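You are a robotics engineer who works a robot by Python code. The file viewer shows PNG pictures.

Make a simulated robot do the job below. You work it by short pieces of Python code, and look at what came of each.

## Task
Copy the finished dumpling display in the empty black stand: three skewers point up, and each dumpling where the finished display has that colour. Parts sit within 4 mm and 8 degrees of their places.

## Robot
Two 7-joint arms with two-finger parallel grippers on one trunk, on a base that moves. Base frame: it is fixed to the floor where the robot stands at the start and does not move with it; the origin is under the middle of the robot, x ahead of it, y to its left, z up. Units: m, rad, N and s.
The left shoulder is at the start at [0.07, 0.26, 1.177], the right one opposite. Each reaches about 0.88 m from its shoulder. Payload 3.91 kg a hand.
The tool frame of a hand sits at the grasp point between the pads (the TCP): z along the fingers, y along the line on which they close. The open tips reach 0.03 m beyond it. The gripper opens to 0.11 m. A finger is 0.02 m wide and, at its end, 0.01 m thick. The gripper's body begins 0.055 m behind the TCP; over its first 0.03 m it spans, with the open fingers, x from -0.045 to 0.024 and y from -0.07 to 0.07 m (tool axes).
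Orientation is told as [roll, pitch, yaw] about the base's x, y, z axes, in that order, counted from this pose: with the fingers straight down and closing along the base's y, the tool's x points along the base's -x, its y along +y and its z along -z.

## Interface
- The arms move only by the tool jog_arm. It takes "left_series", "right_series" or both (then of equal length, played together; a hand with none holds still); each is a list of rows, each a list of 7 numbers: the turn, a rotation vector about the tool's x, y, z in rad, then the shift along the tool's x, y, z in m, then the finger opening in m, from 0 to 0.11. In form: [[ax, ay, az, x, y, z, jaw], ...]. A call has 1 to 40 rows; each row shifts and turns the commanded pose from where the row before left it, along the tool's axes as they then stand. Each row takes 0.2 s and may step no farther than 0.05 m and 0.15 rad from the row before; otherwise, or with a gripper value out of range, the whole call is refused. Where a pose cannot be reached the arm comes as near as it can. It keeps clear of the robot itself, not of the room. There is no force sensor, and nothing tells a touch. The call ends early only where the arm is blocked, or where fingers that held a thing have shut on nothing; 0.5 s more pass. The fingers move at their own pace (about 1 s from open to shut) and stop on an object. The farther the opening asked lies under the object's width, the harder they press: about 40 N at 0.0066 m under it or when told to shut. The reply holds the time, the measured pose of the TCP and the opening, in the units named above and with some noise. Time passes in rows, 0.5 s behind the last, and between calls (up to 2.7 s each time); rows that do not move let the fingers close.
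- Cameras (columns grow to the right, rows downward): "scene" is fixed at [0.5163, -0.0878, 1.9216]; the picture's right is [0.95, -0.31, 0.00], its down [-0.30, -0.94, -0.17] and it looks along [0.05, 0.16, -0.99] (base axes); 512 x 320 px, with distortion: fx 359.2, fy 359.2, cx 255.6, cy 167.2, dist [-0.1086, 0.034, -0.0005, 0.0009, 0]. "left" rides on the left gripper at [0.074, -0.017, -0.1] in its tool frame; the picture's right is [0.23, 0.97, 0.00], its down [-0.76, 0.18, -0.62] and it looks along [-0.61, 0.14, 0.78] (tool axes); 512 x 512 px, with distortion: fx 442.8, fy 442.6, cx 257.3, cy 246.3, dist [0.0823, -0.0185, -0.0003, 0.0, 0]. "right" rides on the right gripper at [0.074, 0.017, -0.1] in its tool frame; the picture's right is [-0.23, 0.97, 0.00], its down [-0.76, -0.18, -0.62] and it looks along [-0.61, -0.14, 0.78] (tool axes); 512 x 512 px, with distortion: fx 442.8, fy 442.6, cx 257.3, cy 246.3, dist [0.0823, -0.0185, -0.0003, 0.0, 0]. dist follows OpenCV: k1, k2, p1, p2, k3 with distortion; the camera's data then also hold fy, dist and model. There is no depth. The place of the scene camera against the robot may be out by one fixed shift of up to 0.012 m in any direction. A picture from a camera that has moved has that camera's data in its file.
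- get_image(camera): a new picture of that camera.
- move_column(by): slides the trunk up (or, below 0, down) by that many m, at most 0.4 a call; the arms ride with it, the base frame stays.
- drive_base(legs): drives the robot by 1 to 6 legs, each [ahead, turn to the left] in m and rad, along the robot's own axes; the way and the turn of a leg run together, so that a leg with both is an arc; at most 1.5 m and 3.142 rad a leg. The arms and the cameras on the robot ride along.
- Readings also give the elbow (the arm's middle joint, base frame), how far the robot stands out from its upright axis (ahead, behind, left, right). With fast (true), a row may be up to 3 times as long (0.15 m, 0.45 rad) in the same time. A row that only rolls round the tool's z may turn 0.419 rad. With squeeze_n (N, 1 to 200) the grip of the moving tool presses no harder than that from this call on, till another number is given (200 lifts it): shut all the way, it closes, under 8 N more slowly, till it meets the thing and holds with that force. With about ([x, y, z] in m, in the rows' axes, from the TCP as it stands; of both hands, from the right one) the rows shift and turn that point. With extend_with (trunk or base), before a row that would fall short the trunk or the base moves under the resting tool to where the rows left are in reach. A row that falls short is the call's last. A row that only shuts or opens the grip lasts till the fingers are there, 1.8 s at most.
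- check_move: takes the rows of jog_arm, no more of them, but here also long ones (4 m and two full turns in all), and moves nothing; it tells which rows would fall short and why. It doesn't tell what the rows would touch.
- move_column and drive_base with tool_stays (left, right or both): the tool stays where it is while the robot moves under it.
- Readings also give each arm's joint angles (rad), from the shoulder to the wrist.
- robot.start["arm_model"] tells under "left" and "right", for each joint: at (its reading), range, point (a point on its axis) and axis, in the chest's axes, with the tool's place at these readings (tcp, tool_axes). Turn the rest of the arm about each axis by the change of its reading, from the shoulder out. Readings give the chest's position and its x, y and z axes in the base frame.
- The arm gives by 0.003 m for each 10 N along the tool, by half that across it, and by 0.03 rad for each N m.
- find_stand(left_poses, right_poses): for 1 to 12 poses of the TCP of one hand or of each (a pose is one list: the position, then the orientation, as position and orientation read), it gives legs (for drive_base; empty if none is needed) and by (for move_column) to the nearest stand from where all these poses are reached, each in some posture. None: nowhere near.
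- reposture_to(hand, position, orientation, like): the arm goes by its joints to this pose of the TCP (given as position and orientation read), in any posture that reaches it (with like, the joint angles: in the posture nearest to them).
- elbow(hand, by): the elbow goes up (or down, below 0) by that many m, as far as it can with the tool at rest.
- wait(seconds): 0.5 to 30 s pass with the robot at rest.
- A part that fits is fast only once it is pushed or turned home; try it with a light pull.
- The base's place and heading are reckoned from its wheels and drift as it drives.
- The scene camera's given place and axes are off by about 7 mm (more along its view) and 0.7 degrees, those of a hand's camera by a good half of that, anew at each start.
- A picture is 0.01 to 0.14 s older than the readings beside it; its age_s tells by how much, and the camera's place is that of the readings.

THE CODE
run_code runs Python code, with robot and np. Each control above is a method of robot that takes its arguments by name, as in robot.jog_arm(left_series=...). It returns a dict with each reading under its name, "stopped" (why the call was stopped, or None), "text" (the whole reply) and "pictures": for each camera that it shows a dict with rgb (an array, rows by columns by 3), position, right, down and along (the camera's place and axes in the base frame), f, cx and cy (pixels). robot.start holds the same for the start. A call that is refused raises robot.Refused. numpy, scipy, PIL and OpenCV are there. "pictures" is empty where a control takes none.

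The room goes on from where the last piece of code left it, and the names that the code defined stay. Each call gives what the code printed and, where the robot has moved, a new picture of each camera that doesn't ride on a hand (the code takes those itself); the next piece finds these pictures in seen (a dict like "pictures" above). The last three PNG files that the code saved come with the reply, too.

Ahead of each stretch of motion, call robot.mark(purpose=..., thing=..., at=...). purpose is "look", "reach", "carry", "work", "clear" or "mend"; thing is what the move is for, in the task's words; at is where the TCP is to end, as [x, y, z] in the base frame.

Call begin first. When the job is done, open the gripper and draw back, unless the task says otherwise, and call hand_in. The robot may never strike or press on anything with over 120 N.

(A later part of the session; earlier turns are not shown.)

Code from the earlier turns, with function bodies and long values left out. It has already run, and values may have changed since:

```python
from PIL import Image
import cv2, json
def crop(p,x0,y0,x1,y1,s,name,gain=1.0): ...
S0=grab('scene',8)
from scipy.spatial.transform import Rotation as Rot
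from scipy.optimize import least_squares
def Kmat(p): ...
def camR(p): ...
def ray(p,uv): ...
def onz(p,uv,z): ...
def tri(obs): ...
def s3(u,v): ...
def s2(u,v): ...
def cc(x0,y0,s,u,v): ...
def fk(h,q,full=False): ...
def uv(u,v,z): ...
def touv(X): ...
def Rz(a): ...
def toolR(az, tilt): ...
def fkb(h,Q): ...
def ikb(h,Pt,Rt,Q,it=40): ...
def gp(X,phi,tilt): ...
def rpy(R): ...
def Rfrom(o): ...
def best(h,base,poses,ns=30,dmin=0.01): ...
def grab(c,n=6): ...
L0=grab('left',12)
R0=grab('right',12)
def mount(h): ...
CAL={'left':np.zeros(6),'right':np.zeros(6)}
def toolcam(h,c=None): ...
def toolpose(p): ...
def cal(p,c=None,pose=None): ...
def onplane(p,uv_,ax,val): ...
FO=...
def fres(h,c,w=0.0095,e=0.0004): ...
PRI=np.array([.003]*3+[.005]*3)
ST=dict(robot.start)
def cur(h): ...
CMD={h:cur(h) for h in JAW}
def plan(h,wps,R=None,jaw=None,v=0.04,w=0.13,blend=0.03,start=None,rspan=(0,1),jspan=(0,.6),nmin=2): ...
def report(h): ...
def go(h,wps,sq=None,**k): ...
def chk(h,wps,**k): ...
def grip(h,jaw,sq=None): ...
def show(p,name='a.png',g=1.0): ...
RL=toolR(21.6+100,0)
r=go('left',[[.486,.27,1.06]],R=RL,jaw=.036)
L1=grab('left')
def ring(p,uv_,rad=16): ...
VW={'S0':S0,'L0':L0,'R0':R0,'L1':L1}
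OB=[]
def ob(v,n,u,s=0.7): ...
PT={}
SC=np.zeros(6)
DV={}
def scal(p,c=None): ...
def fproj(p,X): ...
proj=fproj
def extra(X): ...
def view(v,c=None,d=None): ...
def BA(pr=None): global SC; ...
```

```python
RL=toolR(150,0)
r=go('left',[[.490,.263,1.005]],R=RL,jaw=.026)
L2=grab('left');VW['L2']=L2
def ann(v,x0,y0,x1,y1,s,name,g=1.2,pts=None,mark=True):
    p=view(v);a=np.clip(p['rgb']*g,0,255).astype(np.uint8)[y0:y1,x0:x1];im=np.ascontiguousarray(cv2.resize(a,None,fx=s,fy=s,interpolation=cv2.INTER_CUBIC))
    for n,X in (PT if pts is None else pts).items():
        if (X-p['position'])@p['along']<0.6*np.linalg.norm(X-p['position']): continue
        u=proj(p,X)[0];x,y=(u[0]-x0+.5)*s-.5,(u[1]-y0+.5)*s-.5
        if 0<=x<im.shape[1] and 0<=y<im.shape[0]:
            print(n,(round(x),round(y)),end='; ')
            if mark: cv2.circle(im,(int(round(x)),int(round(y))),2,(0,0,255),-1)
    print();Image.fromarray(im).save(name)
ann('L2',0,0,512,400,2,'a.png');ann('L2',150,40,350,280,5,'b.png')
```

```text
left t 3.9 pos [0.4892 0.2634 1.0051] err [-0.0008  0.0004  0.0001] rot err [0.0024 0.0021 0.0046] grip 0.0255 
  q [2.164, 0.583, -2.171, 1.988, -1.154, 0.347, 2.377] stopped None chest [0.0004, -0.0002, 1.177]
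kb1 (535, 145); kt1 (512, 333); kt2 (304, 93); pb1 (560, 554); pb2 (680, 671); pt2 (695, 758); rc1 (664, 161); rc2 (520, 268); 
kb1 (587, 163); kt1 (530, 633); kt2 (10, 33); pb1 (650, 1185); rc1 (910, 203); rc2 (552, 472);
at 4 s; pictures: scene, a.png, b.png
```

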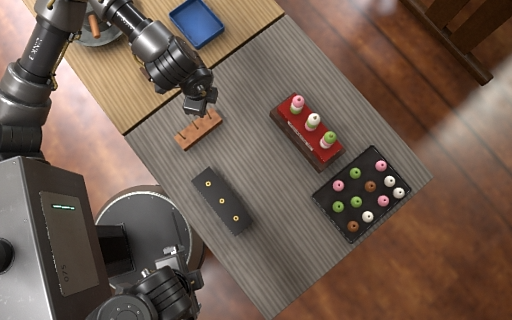

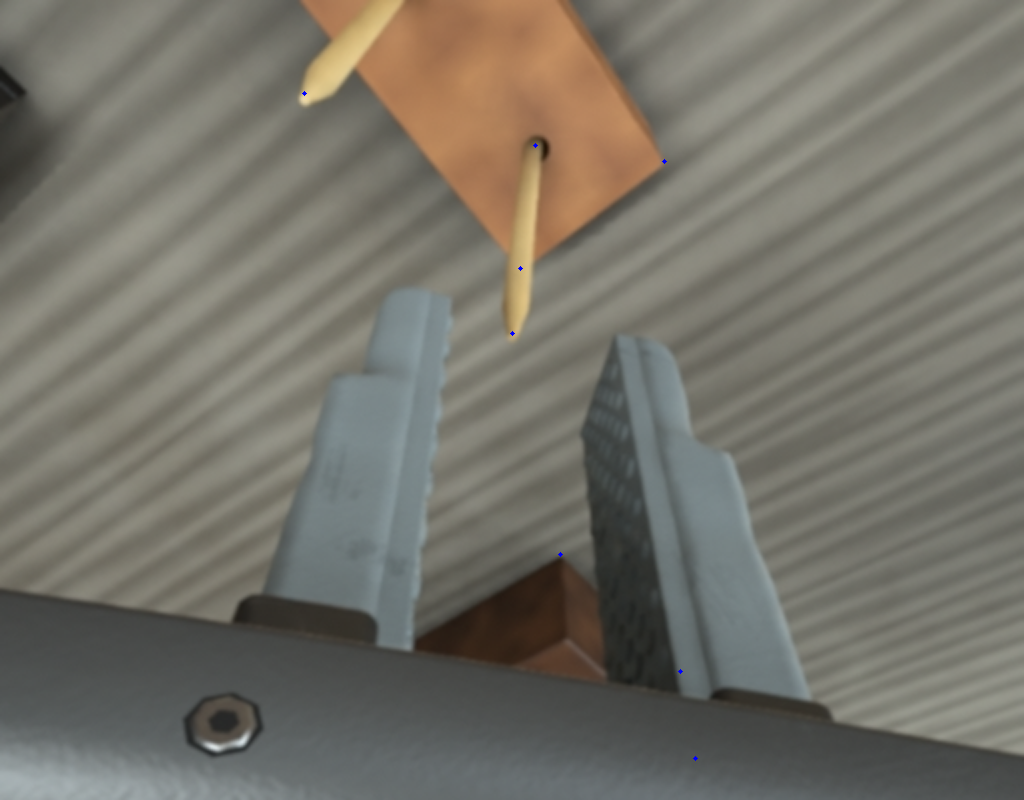

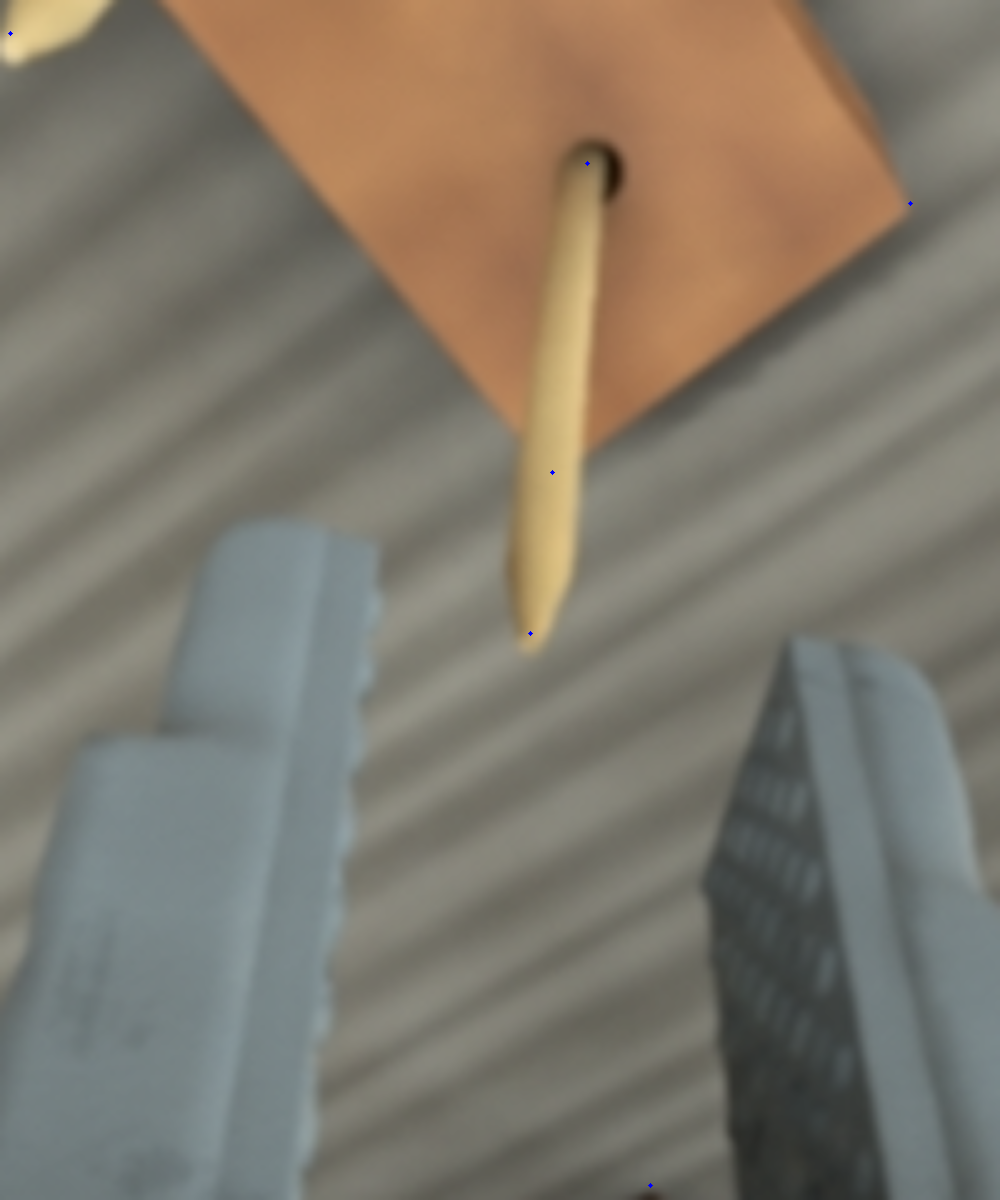

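```python
c=lambda u,v:cc(150,40,5,u,v)
ob('L2','kb1',c(593,174));ob('L2','kt1',c(529,643),.5);ob('L2','kt2',c(13,52),.5);ob('L2','rc1',c(912,210));ob('L2','pb1',c(650,1191));ob('L2','sb1',s2(26,93),1);ob('L1','sb1',cc(0,0,4,380,521),.8)
FO['left']+=[((1,-1,.0255),c(378,540)),((1,1,.0255),c(787,635)),((-1,1,.0255),c(699,880))]
BA(['kb1','kt1','kb2','kt2','kt3','h1','h2','h3','sb1'])
print('lean in tool',RL.T@(PT['kt1']-PT['kb1']))
tg=np.r_[PT['kb1'][:2],.927]
robot.mark(purpose='reach',thing='first skewer',at=tg.tolist())
r=go('left',[[.491,.265,.97],tg])
L3=grab('left');VW['L3']=L3
ann('L3',150,80,380,350,4,'b.png')
```

```text
h1 [0.4292 0.0759 0.8597] [0.0007 0.0008 0.0012]
h2 [0.4533 0.0155 0.8597] [0.0008 0.0008 0.0012]
h3 [ 0.4774 -0.0448  0.8598] [0.0009 0.0009 0.0012]
kb1 [0.4926 0.2673 0.8536] [0.0007 0.0005 0.0018]
kb2 [0.446  0.2486 0.8536] [0.0006 0.0006 0.0018]
kt1 [0.4899 0.2615 0.9619] [0.0007 0.0005 0.0016]
kt2 [0.4437 0.2429 0.962 ] [0.0004 0.0006 0.0016]
kt3 [0.3971 0.2243 0.9619] [0.0005 0.0008 0.0016]
sb1 [0.4469 0.1283 0.8262] [0.0012 0.0071 0.0125]
cost 32.6 cal [-0.0017 -0.0007  0.0018  0.0055  0.0048 -0.0075] [ 0.0037  0.0013 -0.0024 -0.0001  0.002  -0.0056] [ 0.004  -0.0008 -0.0168 -0.0023 -0.0032  0.0046]
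lean in tool [-0.0006 -0.0064 -0.1083]
left t 4.8 pos [0.4928 0.2666 0.9264] err [ 0.0002 -0.0007 -0.0006] rot err [0.0034 0.0038 0.0036] grip 0.0255 
  q [1.97, 0.595, -2.166, 1.958, -1.119, 0.173, 2.351] stopped None chest [0.0002, -0.0003, 1.1769]
kb1 (449, 198); kt1 (345, 1006); pb1 (519, 1075); rc1 (793, 235); rc2 (413, 492);
at 5 s; pictures: scene, b.png
```

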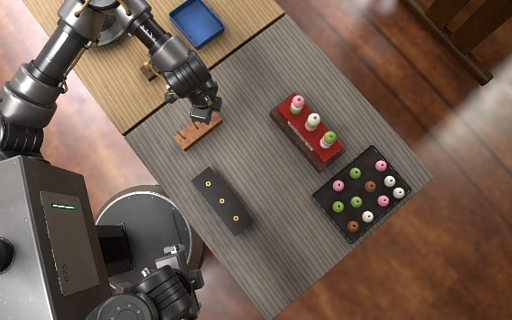

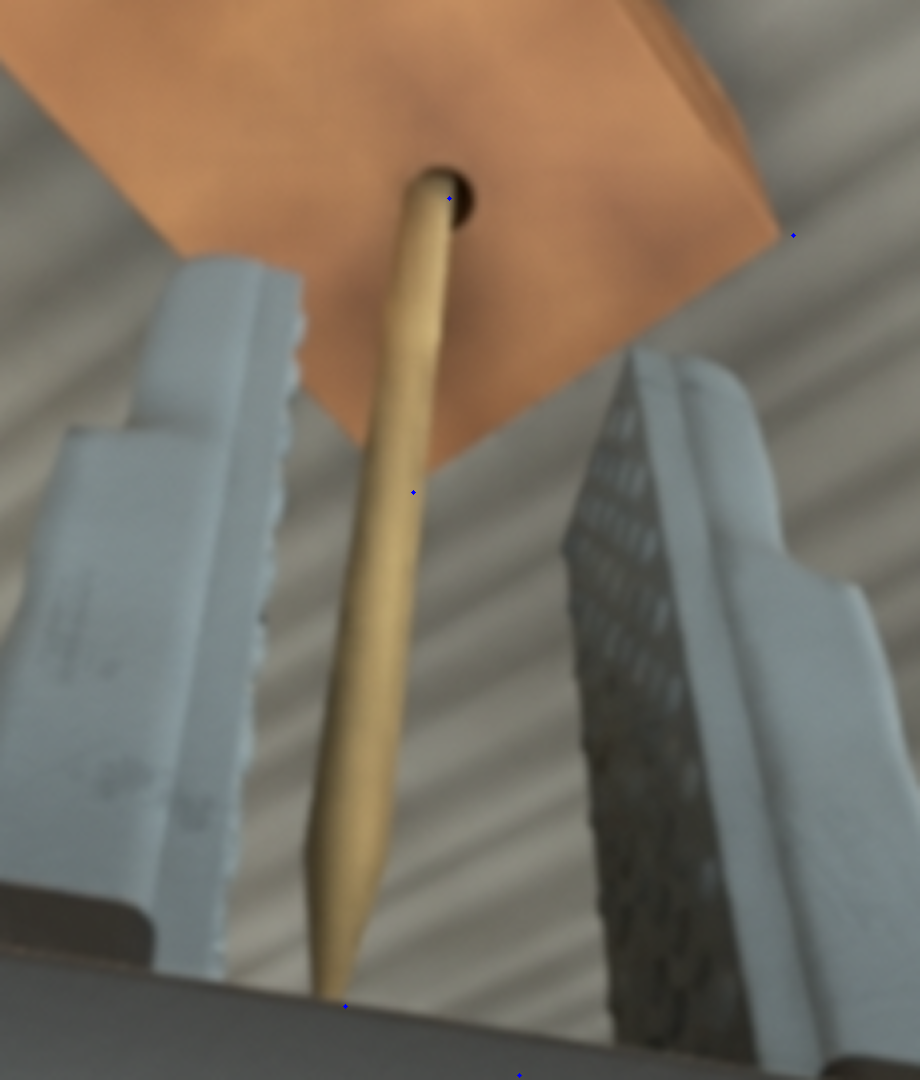

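```python
c=lambda u,v:cc(150,80,4,u,v)
ob('L3','kb1',c(439,200));ob('L3','rc1',c(783,238))
robot.mark(purpose='reach',thing='first skewer',at=CMD['left'][0].tolist())
grip('left',0,sq=20)
p=CMD['left'][0];h=PT['h3']
wp=[[p[0],p[1],1.0],[h[0],h[1],1.0],[h[0],h[1],.983]]
t=chk('left',wp+[[h[0],h[1],.92]])
if 'every row' in t and ST['left_grip_width']>.001:
    robot.mark(purpose='carry',thing='first skewer',at=[float(h[0]),float(h[1]),.93])
    go('left',wp,blend=.025)
    L4=grab('left');VW['L4']=L4;R4=grab('right');VW['R4']=R4
    ann('L4',0,0,512,400,2,'a.png');ann('L4',200,50,330,180,8,'b.png',1.4,mark=False);ann('R4',340,50,512,250,5,'c.png',1.4,mark=False)
```

```text
left t 6.5 pos [0.4931 0.2669 0.9268] err [ 0.0005 -0.0004 -0.0002] rot err [0.0034 0.0038 0.0036] grip 0.004 
  q [1.97, 0.595, -2.166, 1.957, -1.121, 0.175, 2.351] stopped None chest [0.0004, -0.0002, 1.1768]
14 every row is in reach
left t 9.4 pos [ 0.4772 -0.0456  0.9843] err [-0.0002 -0.0008  0.0013] rot err [ 0.0007 -0.0027  0.0006] grip 0.004 
  q [1.988, -0.134, -1.916, 1.571, -1.166, 0.412, 2.768] stopped None chest [-0.0001, 0.0008, 1.1751]
g3 (575, 794); h3 (520, 165); sc3 (306, 149); sc4 (484, 350); 
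h3 (480, 262); sc4 (336, 1001); 
h2 (556, 135); h3 (220, 337); sc4 (112, 572);
at 9 s; pictures: scene, a.png, b.png, c.png
```

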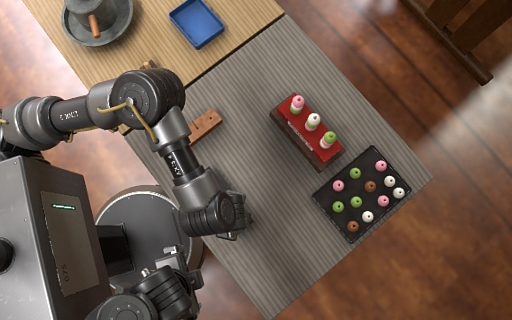

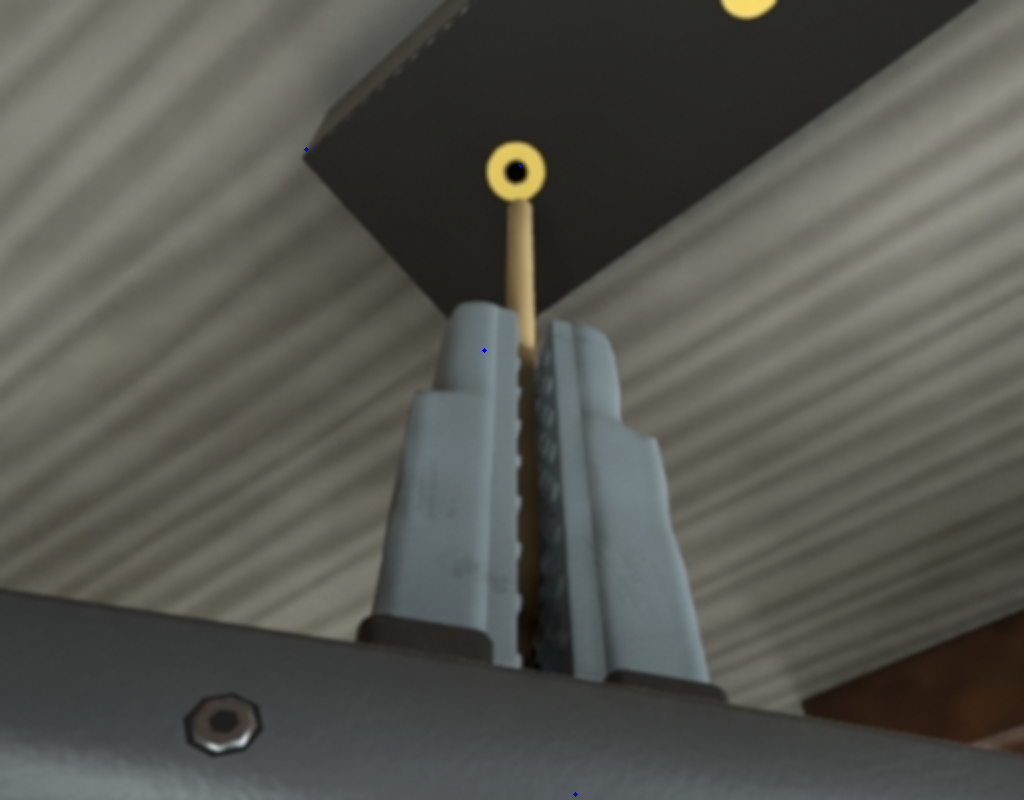

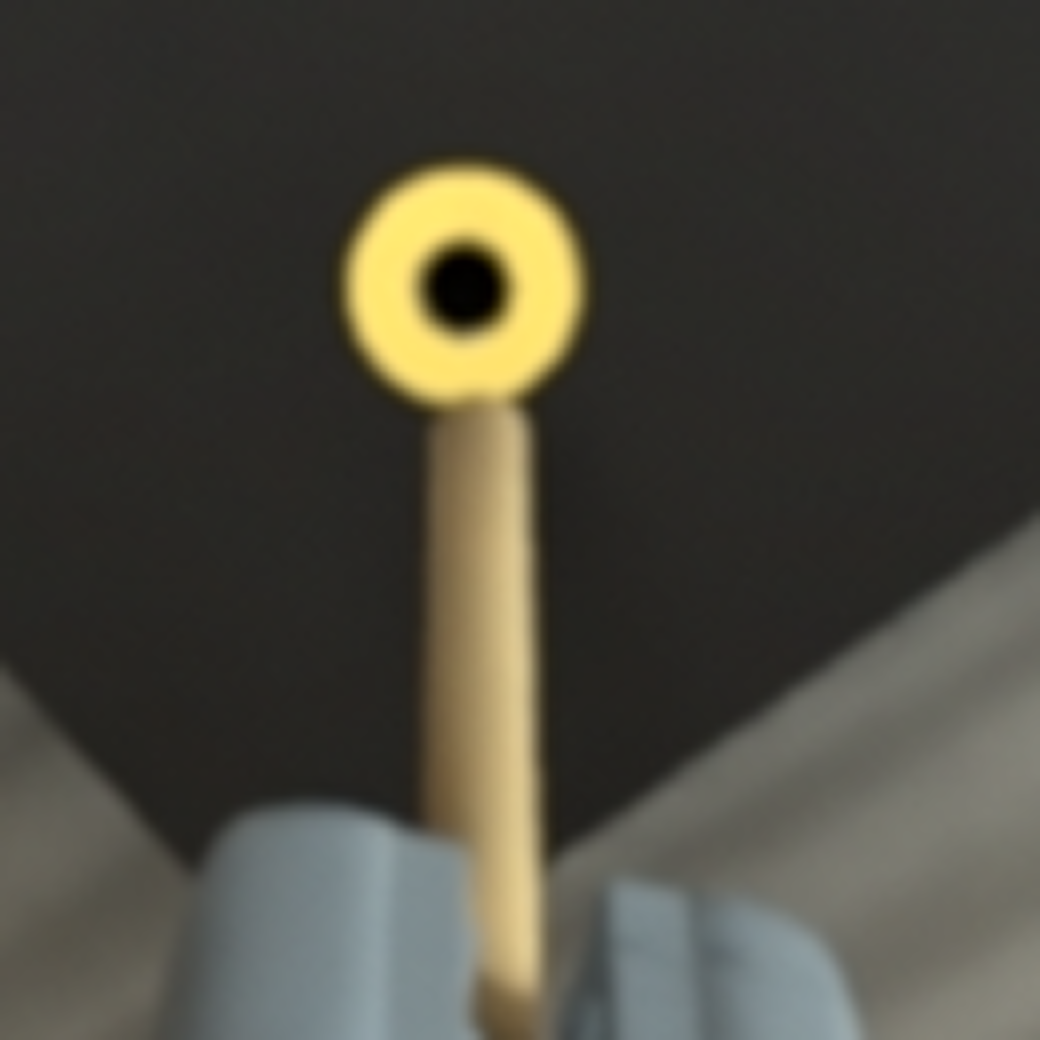

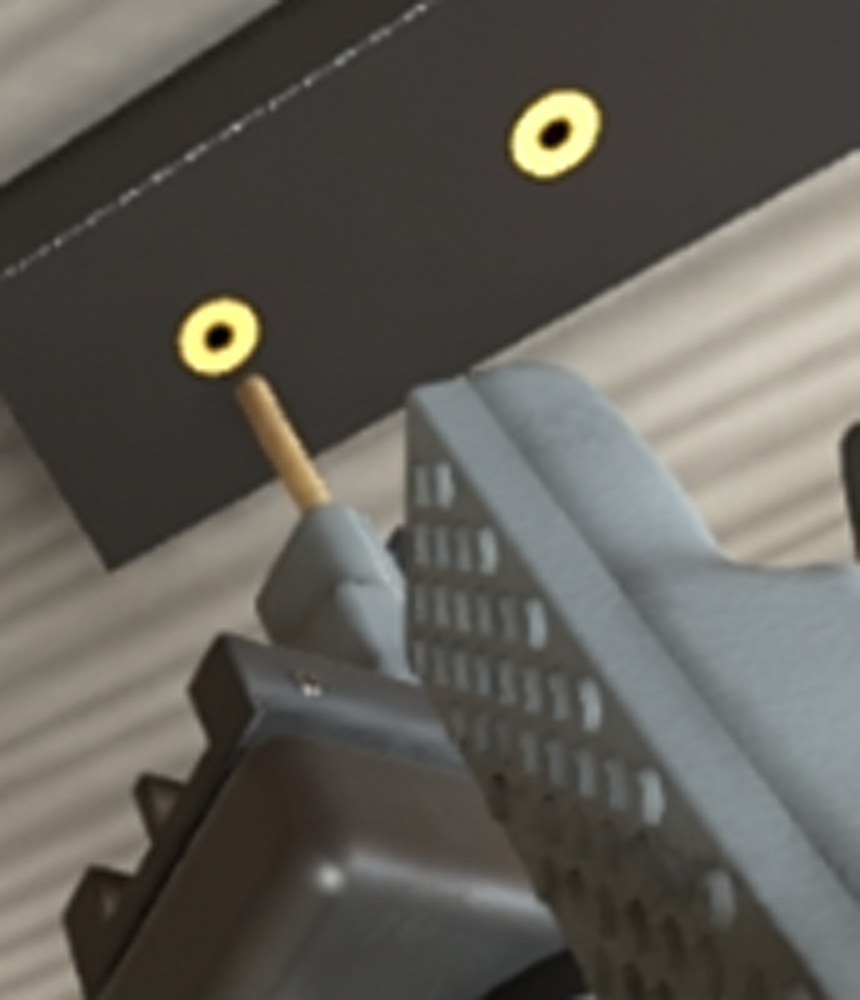

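```python
c=lambda u,v:cc(200,50,8,u,v);c2=lambda u,v:cc(340,50,5,u,v)
rr=ring(L4,c(464,287),12);print(rr,ring(L4,c(464,287),18))
ob('L4','h3',c(464,287),.2);ob('R4','h3',ring(R4,c2(219,337),10)[1,:2],.2);ob('R4','h2',ring(R4,c2(555,135),13)[0,:2],.2)
ob('L4','sc3',s2(302,157),1);ob('R4','sc4',c2(111,574),.7)
ob('L4','e1',c(479,441),.5);ob('R4','e1',c2(253,388),.5)
BA(['h1','h2','h3','e1','kb1','kb2','kt2'])
def tpose(v):
    T,R=toolpose(VW[v]);d=DV.get(v,np.zeros(6));return T+d[:3],Rot.from_rotvec(d[3:]).as_matrix()@R
T,R=tpose('L4');print('end in tool',R.T@(PT['e1']-T),'off',PT['h3']-PT['e1'],'tool',R.T@(PT['h3']-PT['e1']),DV['L4'])
v=view('L4');print('hole d',np.linalg.norm(onz(v,c(417,287),.86)-onz(v,c(511,287),.86)),'ring',np.linalg.norm(onz(v,c(343,287),.86)-onz(v,c(585,287),.86)),'skewer',np.linalg.norm(onz(v,c(428,450),.88)-onz(v,c(532,450),.88)))
```

```text
[[257.54    85.3075  27.7426  28.389 ]
 [257.5421  85.5543  12.8009  13.0941]] [[257.6422  85.7329  28.6224  30.7273]
 [257.5503  85.56    11.6545  11.9425]]
e1 [ 0.4785 -0.045   0.8844] [0.0008 0.0005 0.0018]
h1 [0.4299 0.0749 0.8595] [0.0005 0.0005 0.0009]
h2 [0.4541 0.0145 0.8595] [0.0005 0.0005 0.0009]
h3 [ 0.4783 -0.0459  0.8595] [0.0006 0.0005 0.0009]
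kb1 [0.493  0.2667 0.8529] [0.0006 0.0004 0.0014]
kb2 [0.4464 0.2479 0.8528] [0.0006 0.0006 0.0015]
kt2 [0.444  0.2423 0.9614] [0.0004 0.0006 0.0015]
cost 37.0 cal [-0.0016 -0.0008  0.0019  0.0055  0.0037 -0.0088] [ 0.0039  0.0017 -0.0021  0.0023 -0.0003 -0.0046] [ 0.0043 -0.001  -0.0152 -0.0031 -0.004   0.006 ]
end in tool [ 0.0001 -0.0002  0.0994] off [-0.0003 -0.0009 -0.0248] tool [-0.0002 -0.0009  0.0248] [-0.0003  0.0003 -0.0002  0.0003  0.0003 -0.    ]
hole d 0.005780765464673156 ring 0.014881555043081265 skewer 0.005997957496491353
at 9 s; pictures: none, as the robot has not moved
```

```python
off=PT['h3']-PT['e1']
go('left',[CMD['left'][0]+off+[0,0,.004]],v=.012)
L5=grab('left');VW['L5']=L5;R5=grab('right');VW['R5']=R5
ann('L5',230,70,290,130,16,'b.png',1.1,mark=False);ann('R5',365,100,405,140,20,'c.png',1.1,mark=False)
```

```text
left t 10.3 pos [ 0.4778 -0.0457  0.9633] err [0.0007 0.     0.0011] rot err [ 0.0007 -0.0027  0.0006] grip 0.004 
  q [1.948, -0.143, -1.932, 1.569, -1.154, 0.372, 2.772] stopped None chest [-0.0003, 0.0007, 1.1751]
h3 (464, 505); e1 (498, 858); 
h3 (378, 353); e1 (515, 569);
at 10 s; pictures: scene, b.png, c.png
```

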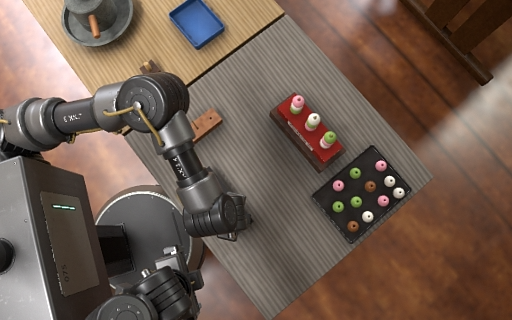

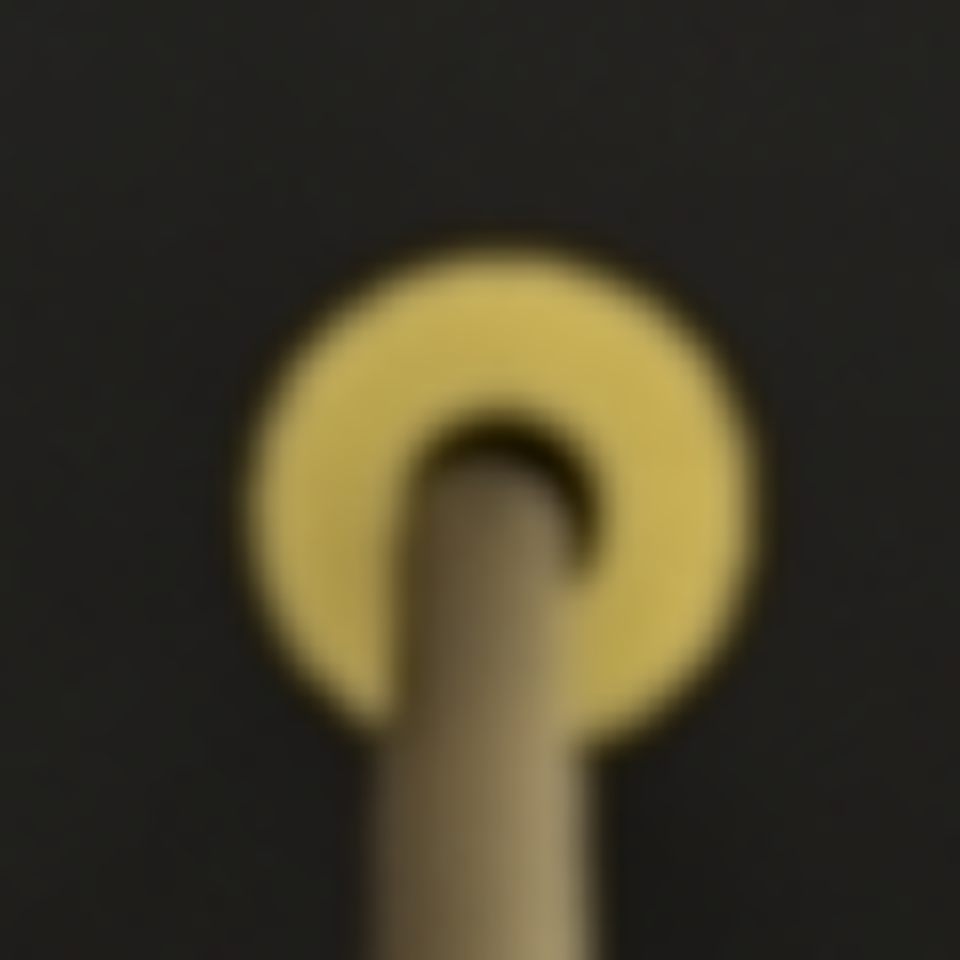

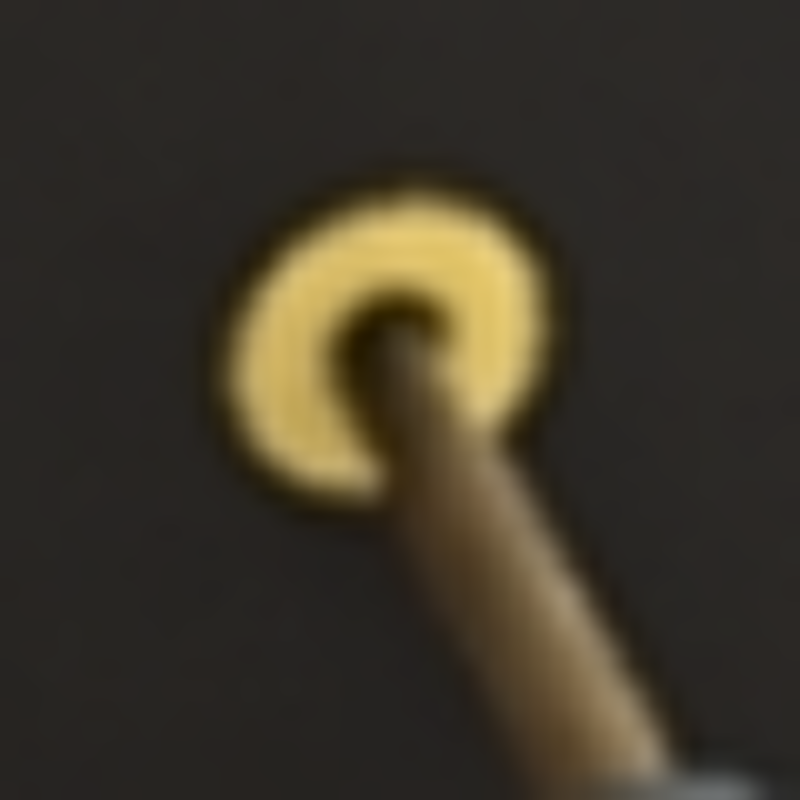

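```python
ob('L5','h3',cc(230,70,16,503,505),.2);ob('R5','h3',cc(365,100,20,388,347),.2);ob('R5','h2',ring(R5,(451,76.5),13)[0,:2],.2)
ob('L0','rt1',cc(40,100,5,595,402));ob('S0','rt1',cc(260,80,10,172,280),.5)
ob('L0','mg',cc(40,100,5,407,650),1);ob('S0','mg',cc(260,80,10,359,288),.4)
BA(['h3','rt1','rt2','mp','mg','pb1'])
v=view('L0')
def onvert(v,u,xy):
    o,d=ray(v,u);k=np.dot(xy-o[:2],d[:2])/np.dot(d[:2],d[:2]);return o+k*d
for u in [(245,1040),(283,947),(310,883),(362,762),(407,650)]: print(onvert(v,cc(40,100,5,*u),PT['mp'][:2]))
crop(L0,70,245,135,320,14,'a.png',1.3)
print('dumpling d',np.linalg.norm(onz(v,cc(40,100,5,190,875),PT['mp'][2])-onz(v,cc(40,100,5,431,885),PT['mp'][2])),'hole',np.linalg.norm(onz(v,cc(40,100,5,252,945),.997)-onz(v,cc(40,100,5,315,952),.997)))
```

```text
h3 [ 0.4783 -0.0453  0.8599] [0.0005 0.0004 0.0009]
mg [0.7359 0.1978 0.9237] [0.0016 0.0009 0.0024]
mp [0.736  0.1985 0.9829] [0.0014 0.0007 0.0017]
pb1 [0.6711 0.2297 0.8186] [0.0014 0.0008 0.002 ]
rt1 [0.6891 0.2222 0.9091] [0.0019 0.0008 0.0032]
rt2 [0.7522 0.2481 0.9097] [0.0029 0.0008 0.0028]
cost 40.9 cal [-0.0017 -0.0009  0.0019  0.0054  0.004  -0.009 ] [ 0.004   0.0015 -0.0021  0.0012 -0.0011 -0.0054] [ 0.0039  0.     -0.0152 -0.0035 -0.0044  0.0066]
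[0.7361 0.1986 1.0146]
[0.736  0.1984 0.9964]
[0.736  0.1983 0.9827]
[0.736  0.1984 0.9541]
[0.7359 0.1981 0.9241]
dumpling d 0.03476198160928639 hole 0.008674312087933792
at 10 s; pictures: a.png
```

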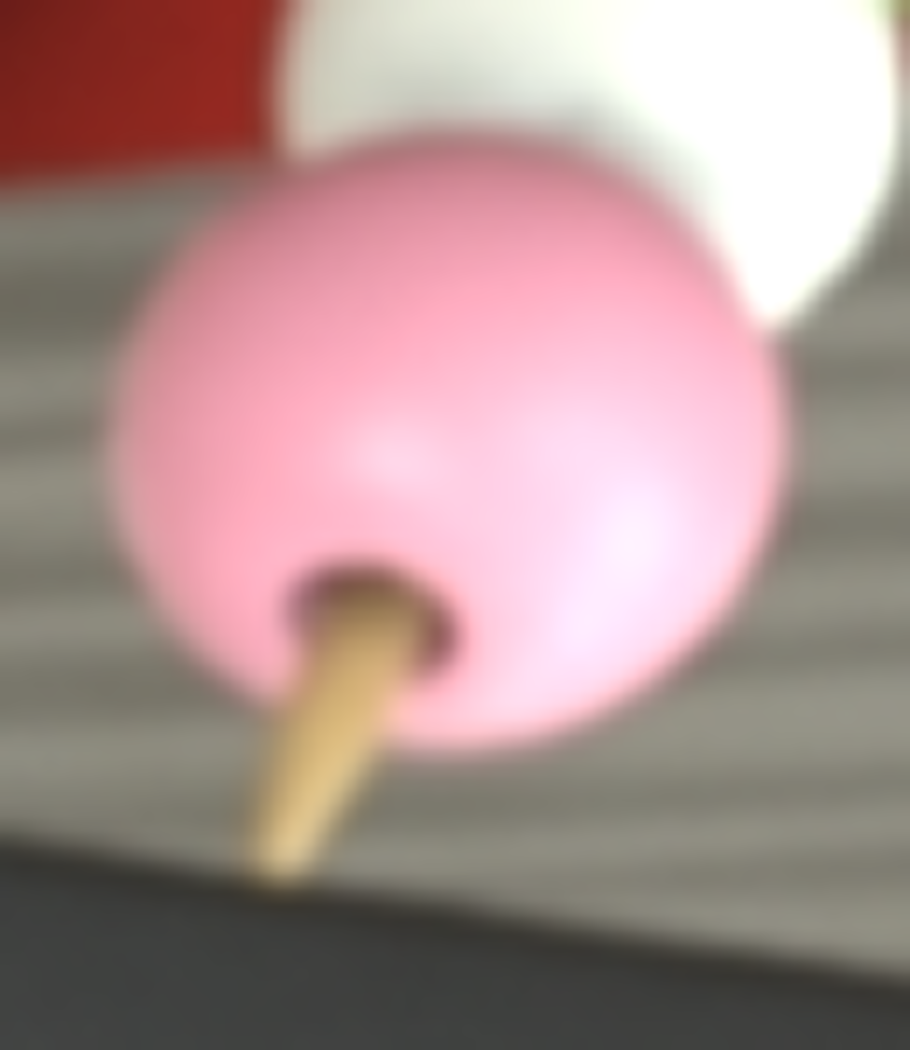

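```python
p=CMD['left'][0]+RL@np.array([-.0002,.00045,0])
robot.mark(purpose='work',thing='first skewer',at=[float(p[0]),float(p[1]),.93])
go('left',[p-[0,0,.001],p-[0,0,.008]],v=.005,blend=.001)
if (cur('left')[0]-CMD['left'][0])[2]<.003:
    go('left',[[p[0],p[1],.9265]],v=.01)
L6=grab('left');VW['L6']=L6
ann('L6',200,70,330,200,8,'b.png',1.3,mark=False);print(toolpose(L6)[0])
```

```text
left t 11.1 pos [ 0.478  -0.045   0.9551] err [0.0005 0.0005 0.0009] rot err [ 0.0017 -0.001   0.0006] grip 0.004 
  q [1.93, -0.145, -1.941, 1.566, -1.15, 0.358, 2.77] stopped None chest [-0.0002, 0.0006, 1.1751]
left t 12.3 pos [ 0.4775 -0.046   0.9294] err [-0.     -0.0005  0.0029] rot err [ 0.0025 -0.0037  0.0006] grip 0.0045 
  q [1.894, -0.159, -1.983, 1.56, -1.11, 0.319, 2.777] stopped None chest [-0.0012, 0.0004, 1.1765]
h3 (475, 510); e1 (497, 746); 
[ 0.4778 -0.0449  0.93  ]
at 12 s; pictures: scene, b.png
```

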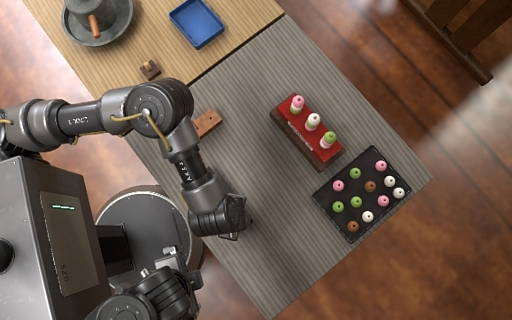

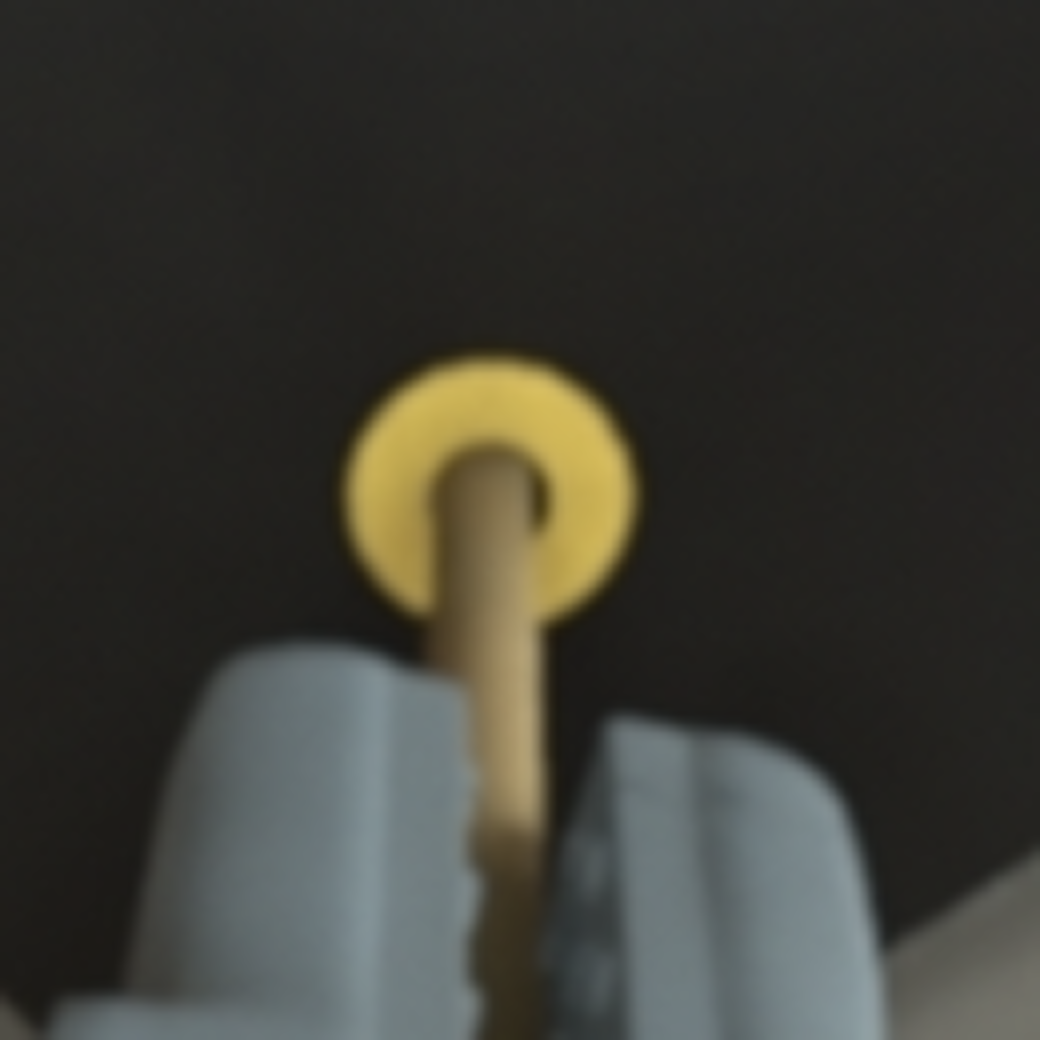

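```python
ob('L6','h3',cc(200,70,8,490,495),.2)
p=CMD['left'][0]
robot.mark(purpose='clear',thing='first skewer',at=[float(p[0]),float(p[1]),1.02])
grip('left',.026)
k=PT['kb2'];tg=np.r_[k[:2],.927]
wp=[[p[0],p[1],1.025],[k[0]-.001,k[1]-.003,1.025],tg]
t=chk('left',wp,blend=.025)
if 'every row' in t:
    robot.mark(purpose='reach',thing='second skewer',at=tg.tolist())
    go('left',wp,blend=.025)
    L7=grab('left');VW['L7']=L7;R7=grab('right');VW['R7']=R7
    ann('L7',150,80,380,350,4,'b.png');ann('R7',340,50,512,250,5,'c.png',1.4,mark=False)
```

```text
left t 13.1 pos [ 0.4768 -0.0457  0.9272] err [-0.0007 -0.0002  0.0007] rot err [ 0.0025 -0.0037  0.0006] grip 0.0262 
  q [1.888, -0.159, -1.984, 1.56, -1.11, 0.316, 2.779] stopped None chest [0.0003, -0.0002, 1.177]
14 every row is in reach
left t 16.5 pos [0.4452 0.2488 0.9276] err [-0.0011  0.0006  0.0006] rot err [-0.0036 -0.0002  0.0026] grip 0.0262 
  q [1.955, 0.616, -2.087, 2.152, -1.162, 0.106, 2.525] stopped None chest [0.0005, -0.0002, 1.1765]
kb1 (705, 524); kb2 (440, 203); kt2 (328, 1012); rc2 (649, 752); 
h2 (557, 133); h3 (220, 337); sc4 (113, 573); e1 (254, 390);
at 17 s; pictures: scene, b.png, c.png
```

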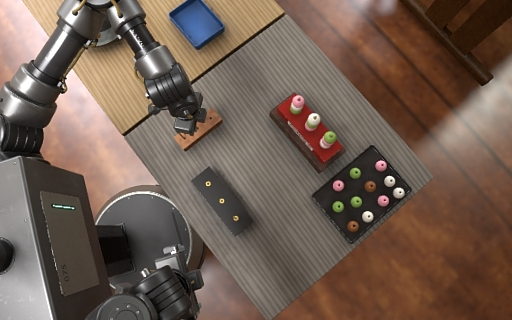

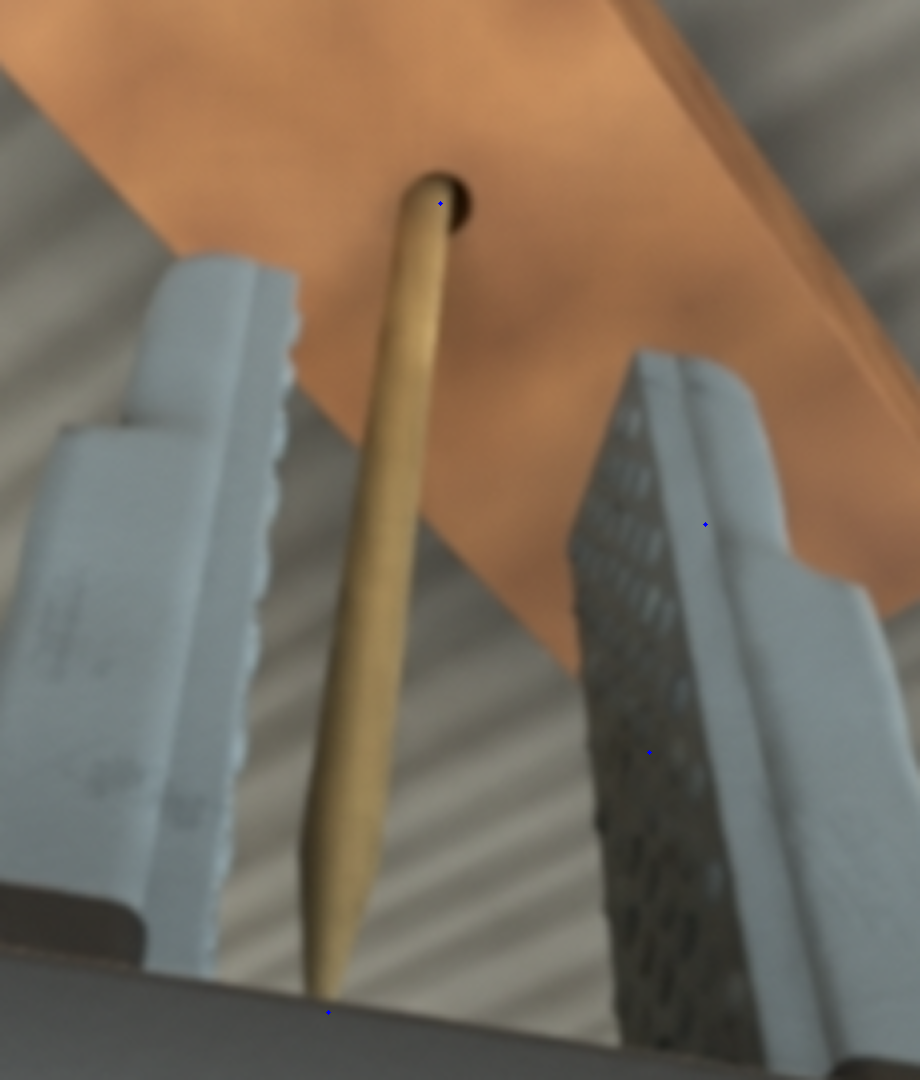

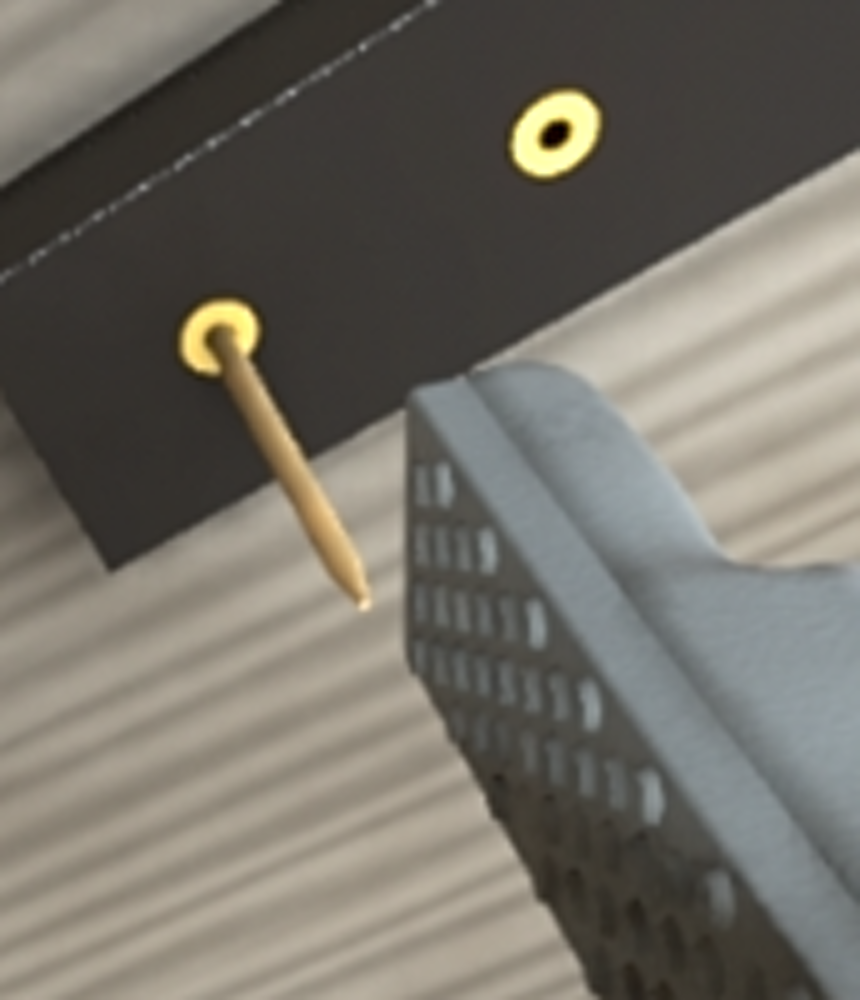

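```python
ob('L7','kb2',cc(150,80,4,437,205))
print('tip3 at .9655',onz(view('R7'),cc(340,50,5,364,603),.9655)-PT['h3'])
grip('left',0,sq=20)
p=CMD['left'][0];h=PT['h2'];RL2=toolR(138,0)
wp=[[p[0],p[1],1.0],[h[0],h[1],1.0],[h[0]-.0003,h[1],.965]]
t=chk('left',wp+[[h[0],h[1],.92]],R=RL2,rspan=(.2,.8))
if 'every row' in t and ST['left_grip_width']>.001:
    robot.mark(purpose='carry',thing='second skewer',at=[float(h[0]),float(h[1]),.93])
    go('left',wp,blend=.025,R=RL2,rspan=(.2,.85))
    L8=grab('left');VW['L8']=L8;R8=grab('right');VW['R8']=R8
    ann('L8',230,70,290,130,16,'b.png',1.1,mark=False);ann('R8',430,58,470,98,20,'c.png',1.1,mark=False)
```

```text
tip3 at .9655 [-0.0005 -0.0005  0.1056]
left t 18.6 pos [0.4455 0.2486 0.9275] err [-0.0008  0.0004  0.0005] rot err [-0.0026  0.0015  0.0026] grip 0.004 
  q [1.953, 0.616, -2.087, 2.15, -1.162, 0.106, 2.524] stopped None chest [0.0003, -0.0001, 1.1765]
12 every row is in reach
left t 21.5 pos [0.4532 0.0145 0.9654] err [-0.0006 -0.0005  0.0004] rot err [-0.0014 -0.0001  0.001 ] grip 0.0044 
  q [1.96, 0.023, -1.915, 1.831, -1.15, 0.293, 2.644] stopped None chest [0.0004, -0.0001, 1.1772]
h2 (528, 483); 
h2 (434, 376);
at 21 s; pictures: scene, b.png, c.png
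```

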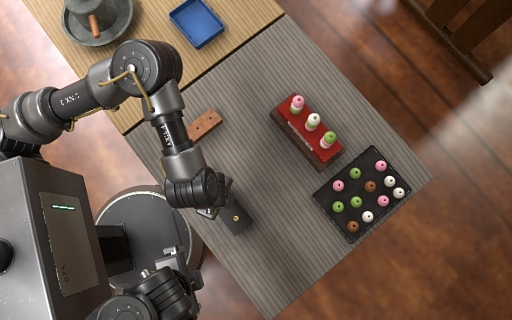

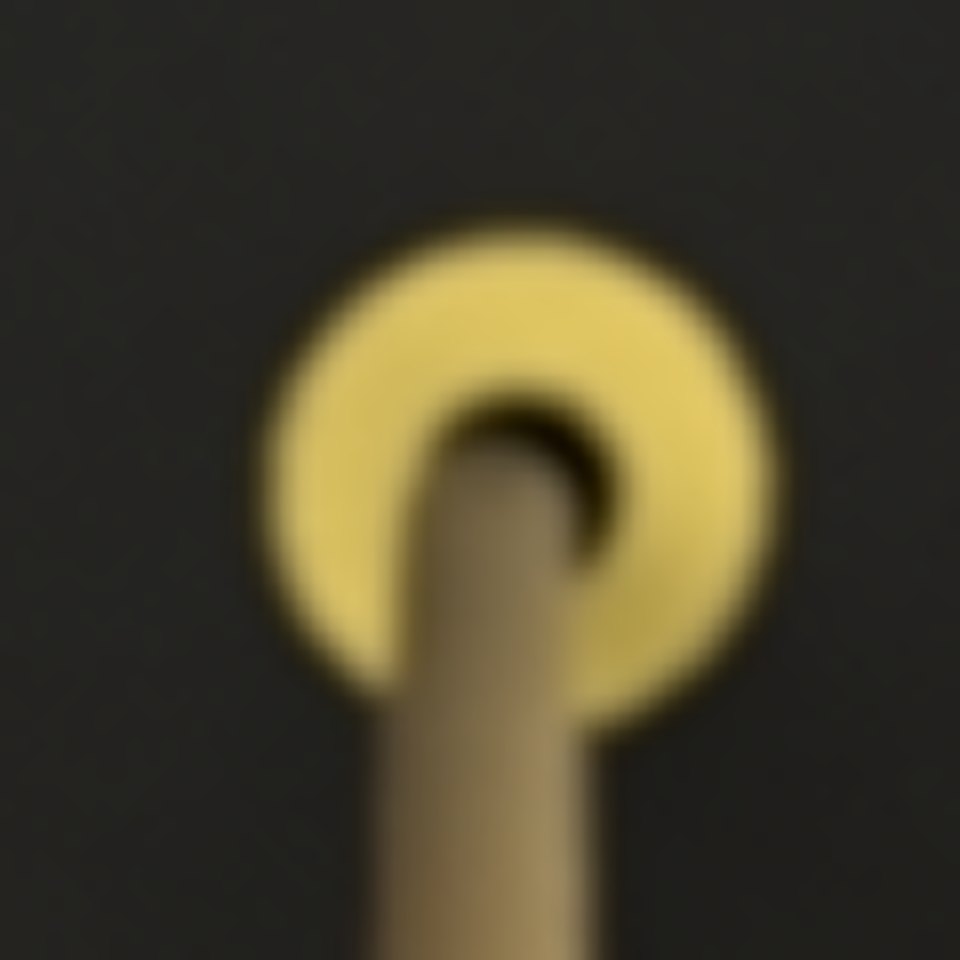

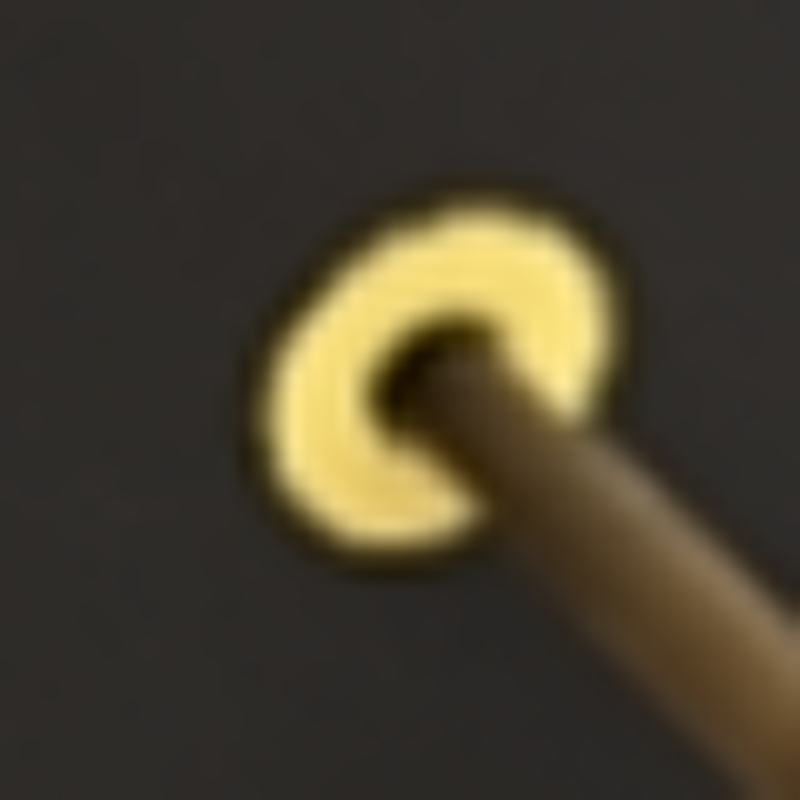

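```python
ob('L8','h2',cc(230,70,16,521,482),.2);ob('R8','h2',cc(430,58,20,438,377),.2)
p=CMD['left'][0]+RL2@np.array([-.00045,.0012,0])
robot.mark(purpose='work',thing='second skewer',at=[float(p[0]),float(p[1]),.931])
go('left',[p-[0,0,.001],p-[0,0,.009]],v=.004,blend=.001)
if (cur('left')[0]-CMD['left'][0])[2]<.0025:
    go('left',[[p[0],p[1],.928]],v=.01)
L9=grab('left');VW['L9']=L9
ann('L9',200,70,330,200,8,'b.png',1.3,mark=False);print(toolpose(L9)[0])
```

```text
left t 22.5 pos [0.4547 0.0146 0.957 ] err [-0.0002 -0.001   0.001 ] rot err [-0.0016  0.0027  0.005 ] grip 0.0044 
  q [1.943, 0.021, -1.923, 1.824, -1.145, 0.278, 2.637] stopped None chest [0.0005, 0.0001, 1.1772]
left t 23.8 pos [0.4537 0.0155 0.9299] err [-0.0012 -0.0001  0.0019] rot err [-0.0014 -0.0001  0.005 ] grip 0.0044 
  q [1.902, 0.009, -1.963, 1.819, -1.115, 0.229, 2.637] stopped None chest [-0.001, -0.0011, 1.175]
h2 (453, 513); 
[0.454  0.0169 0.9306]
at 24 s; pictures: scene, b.png
```

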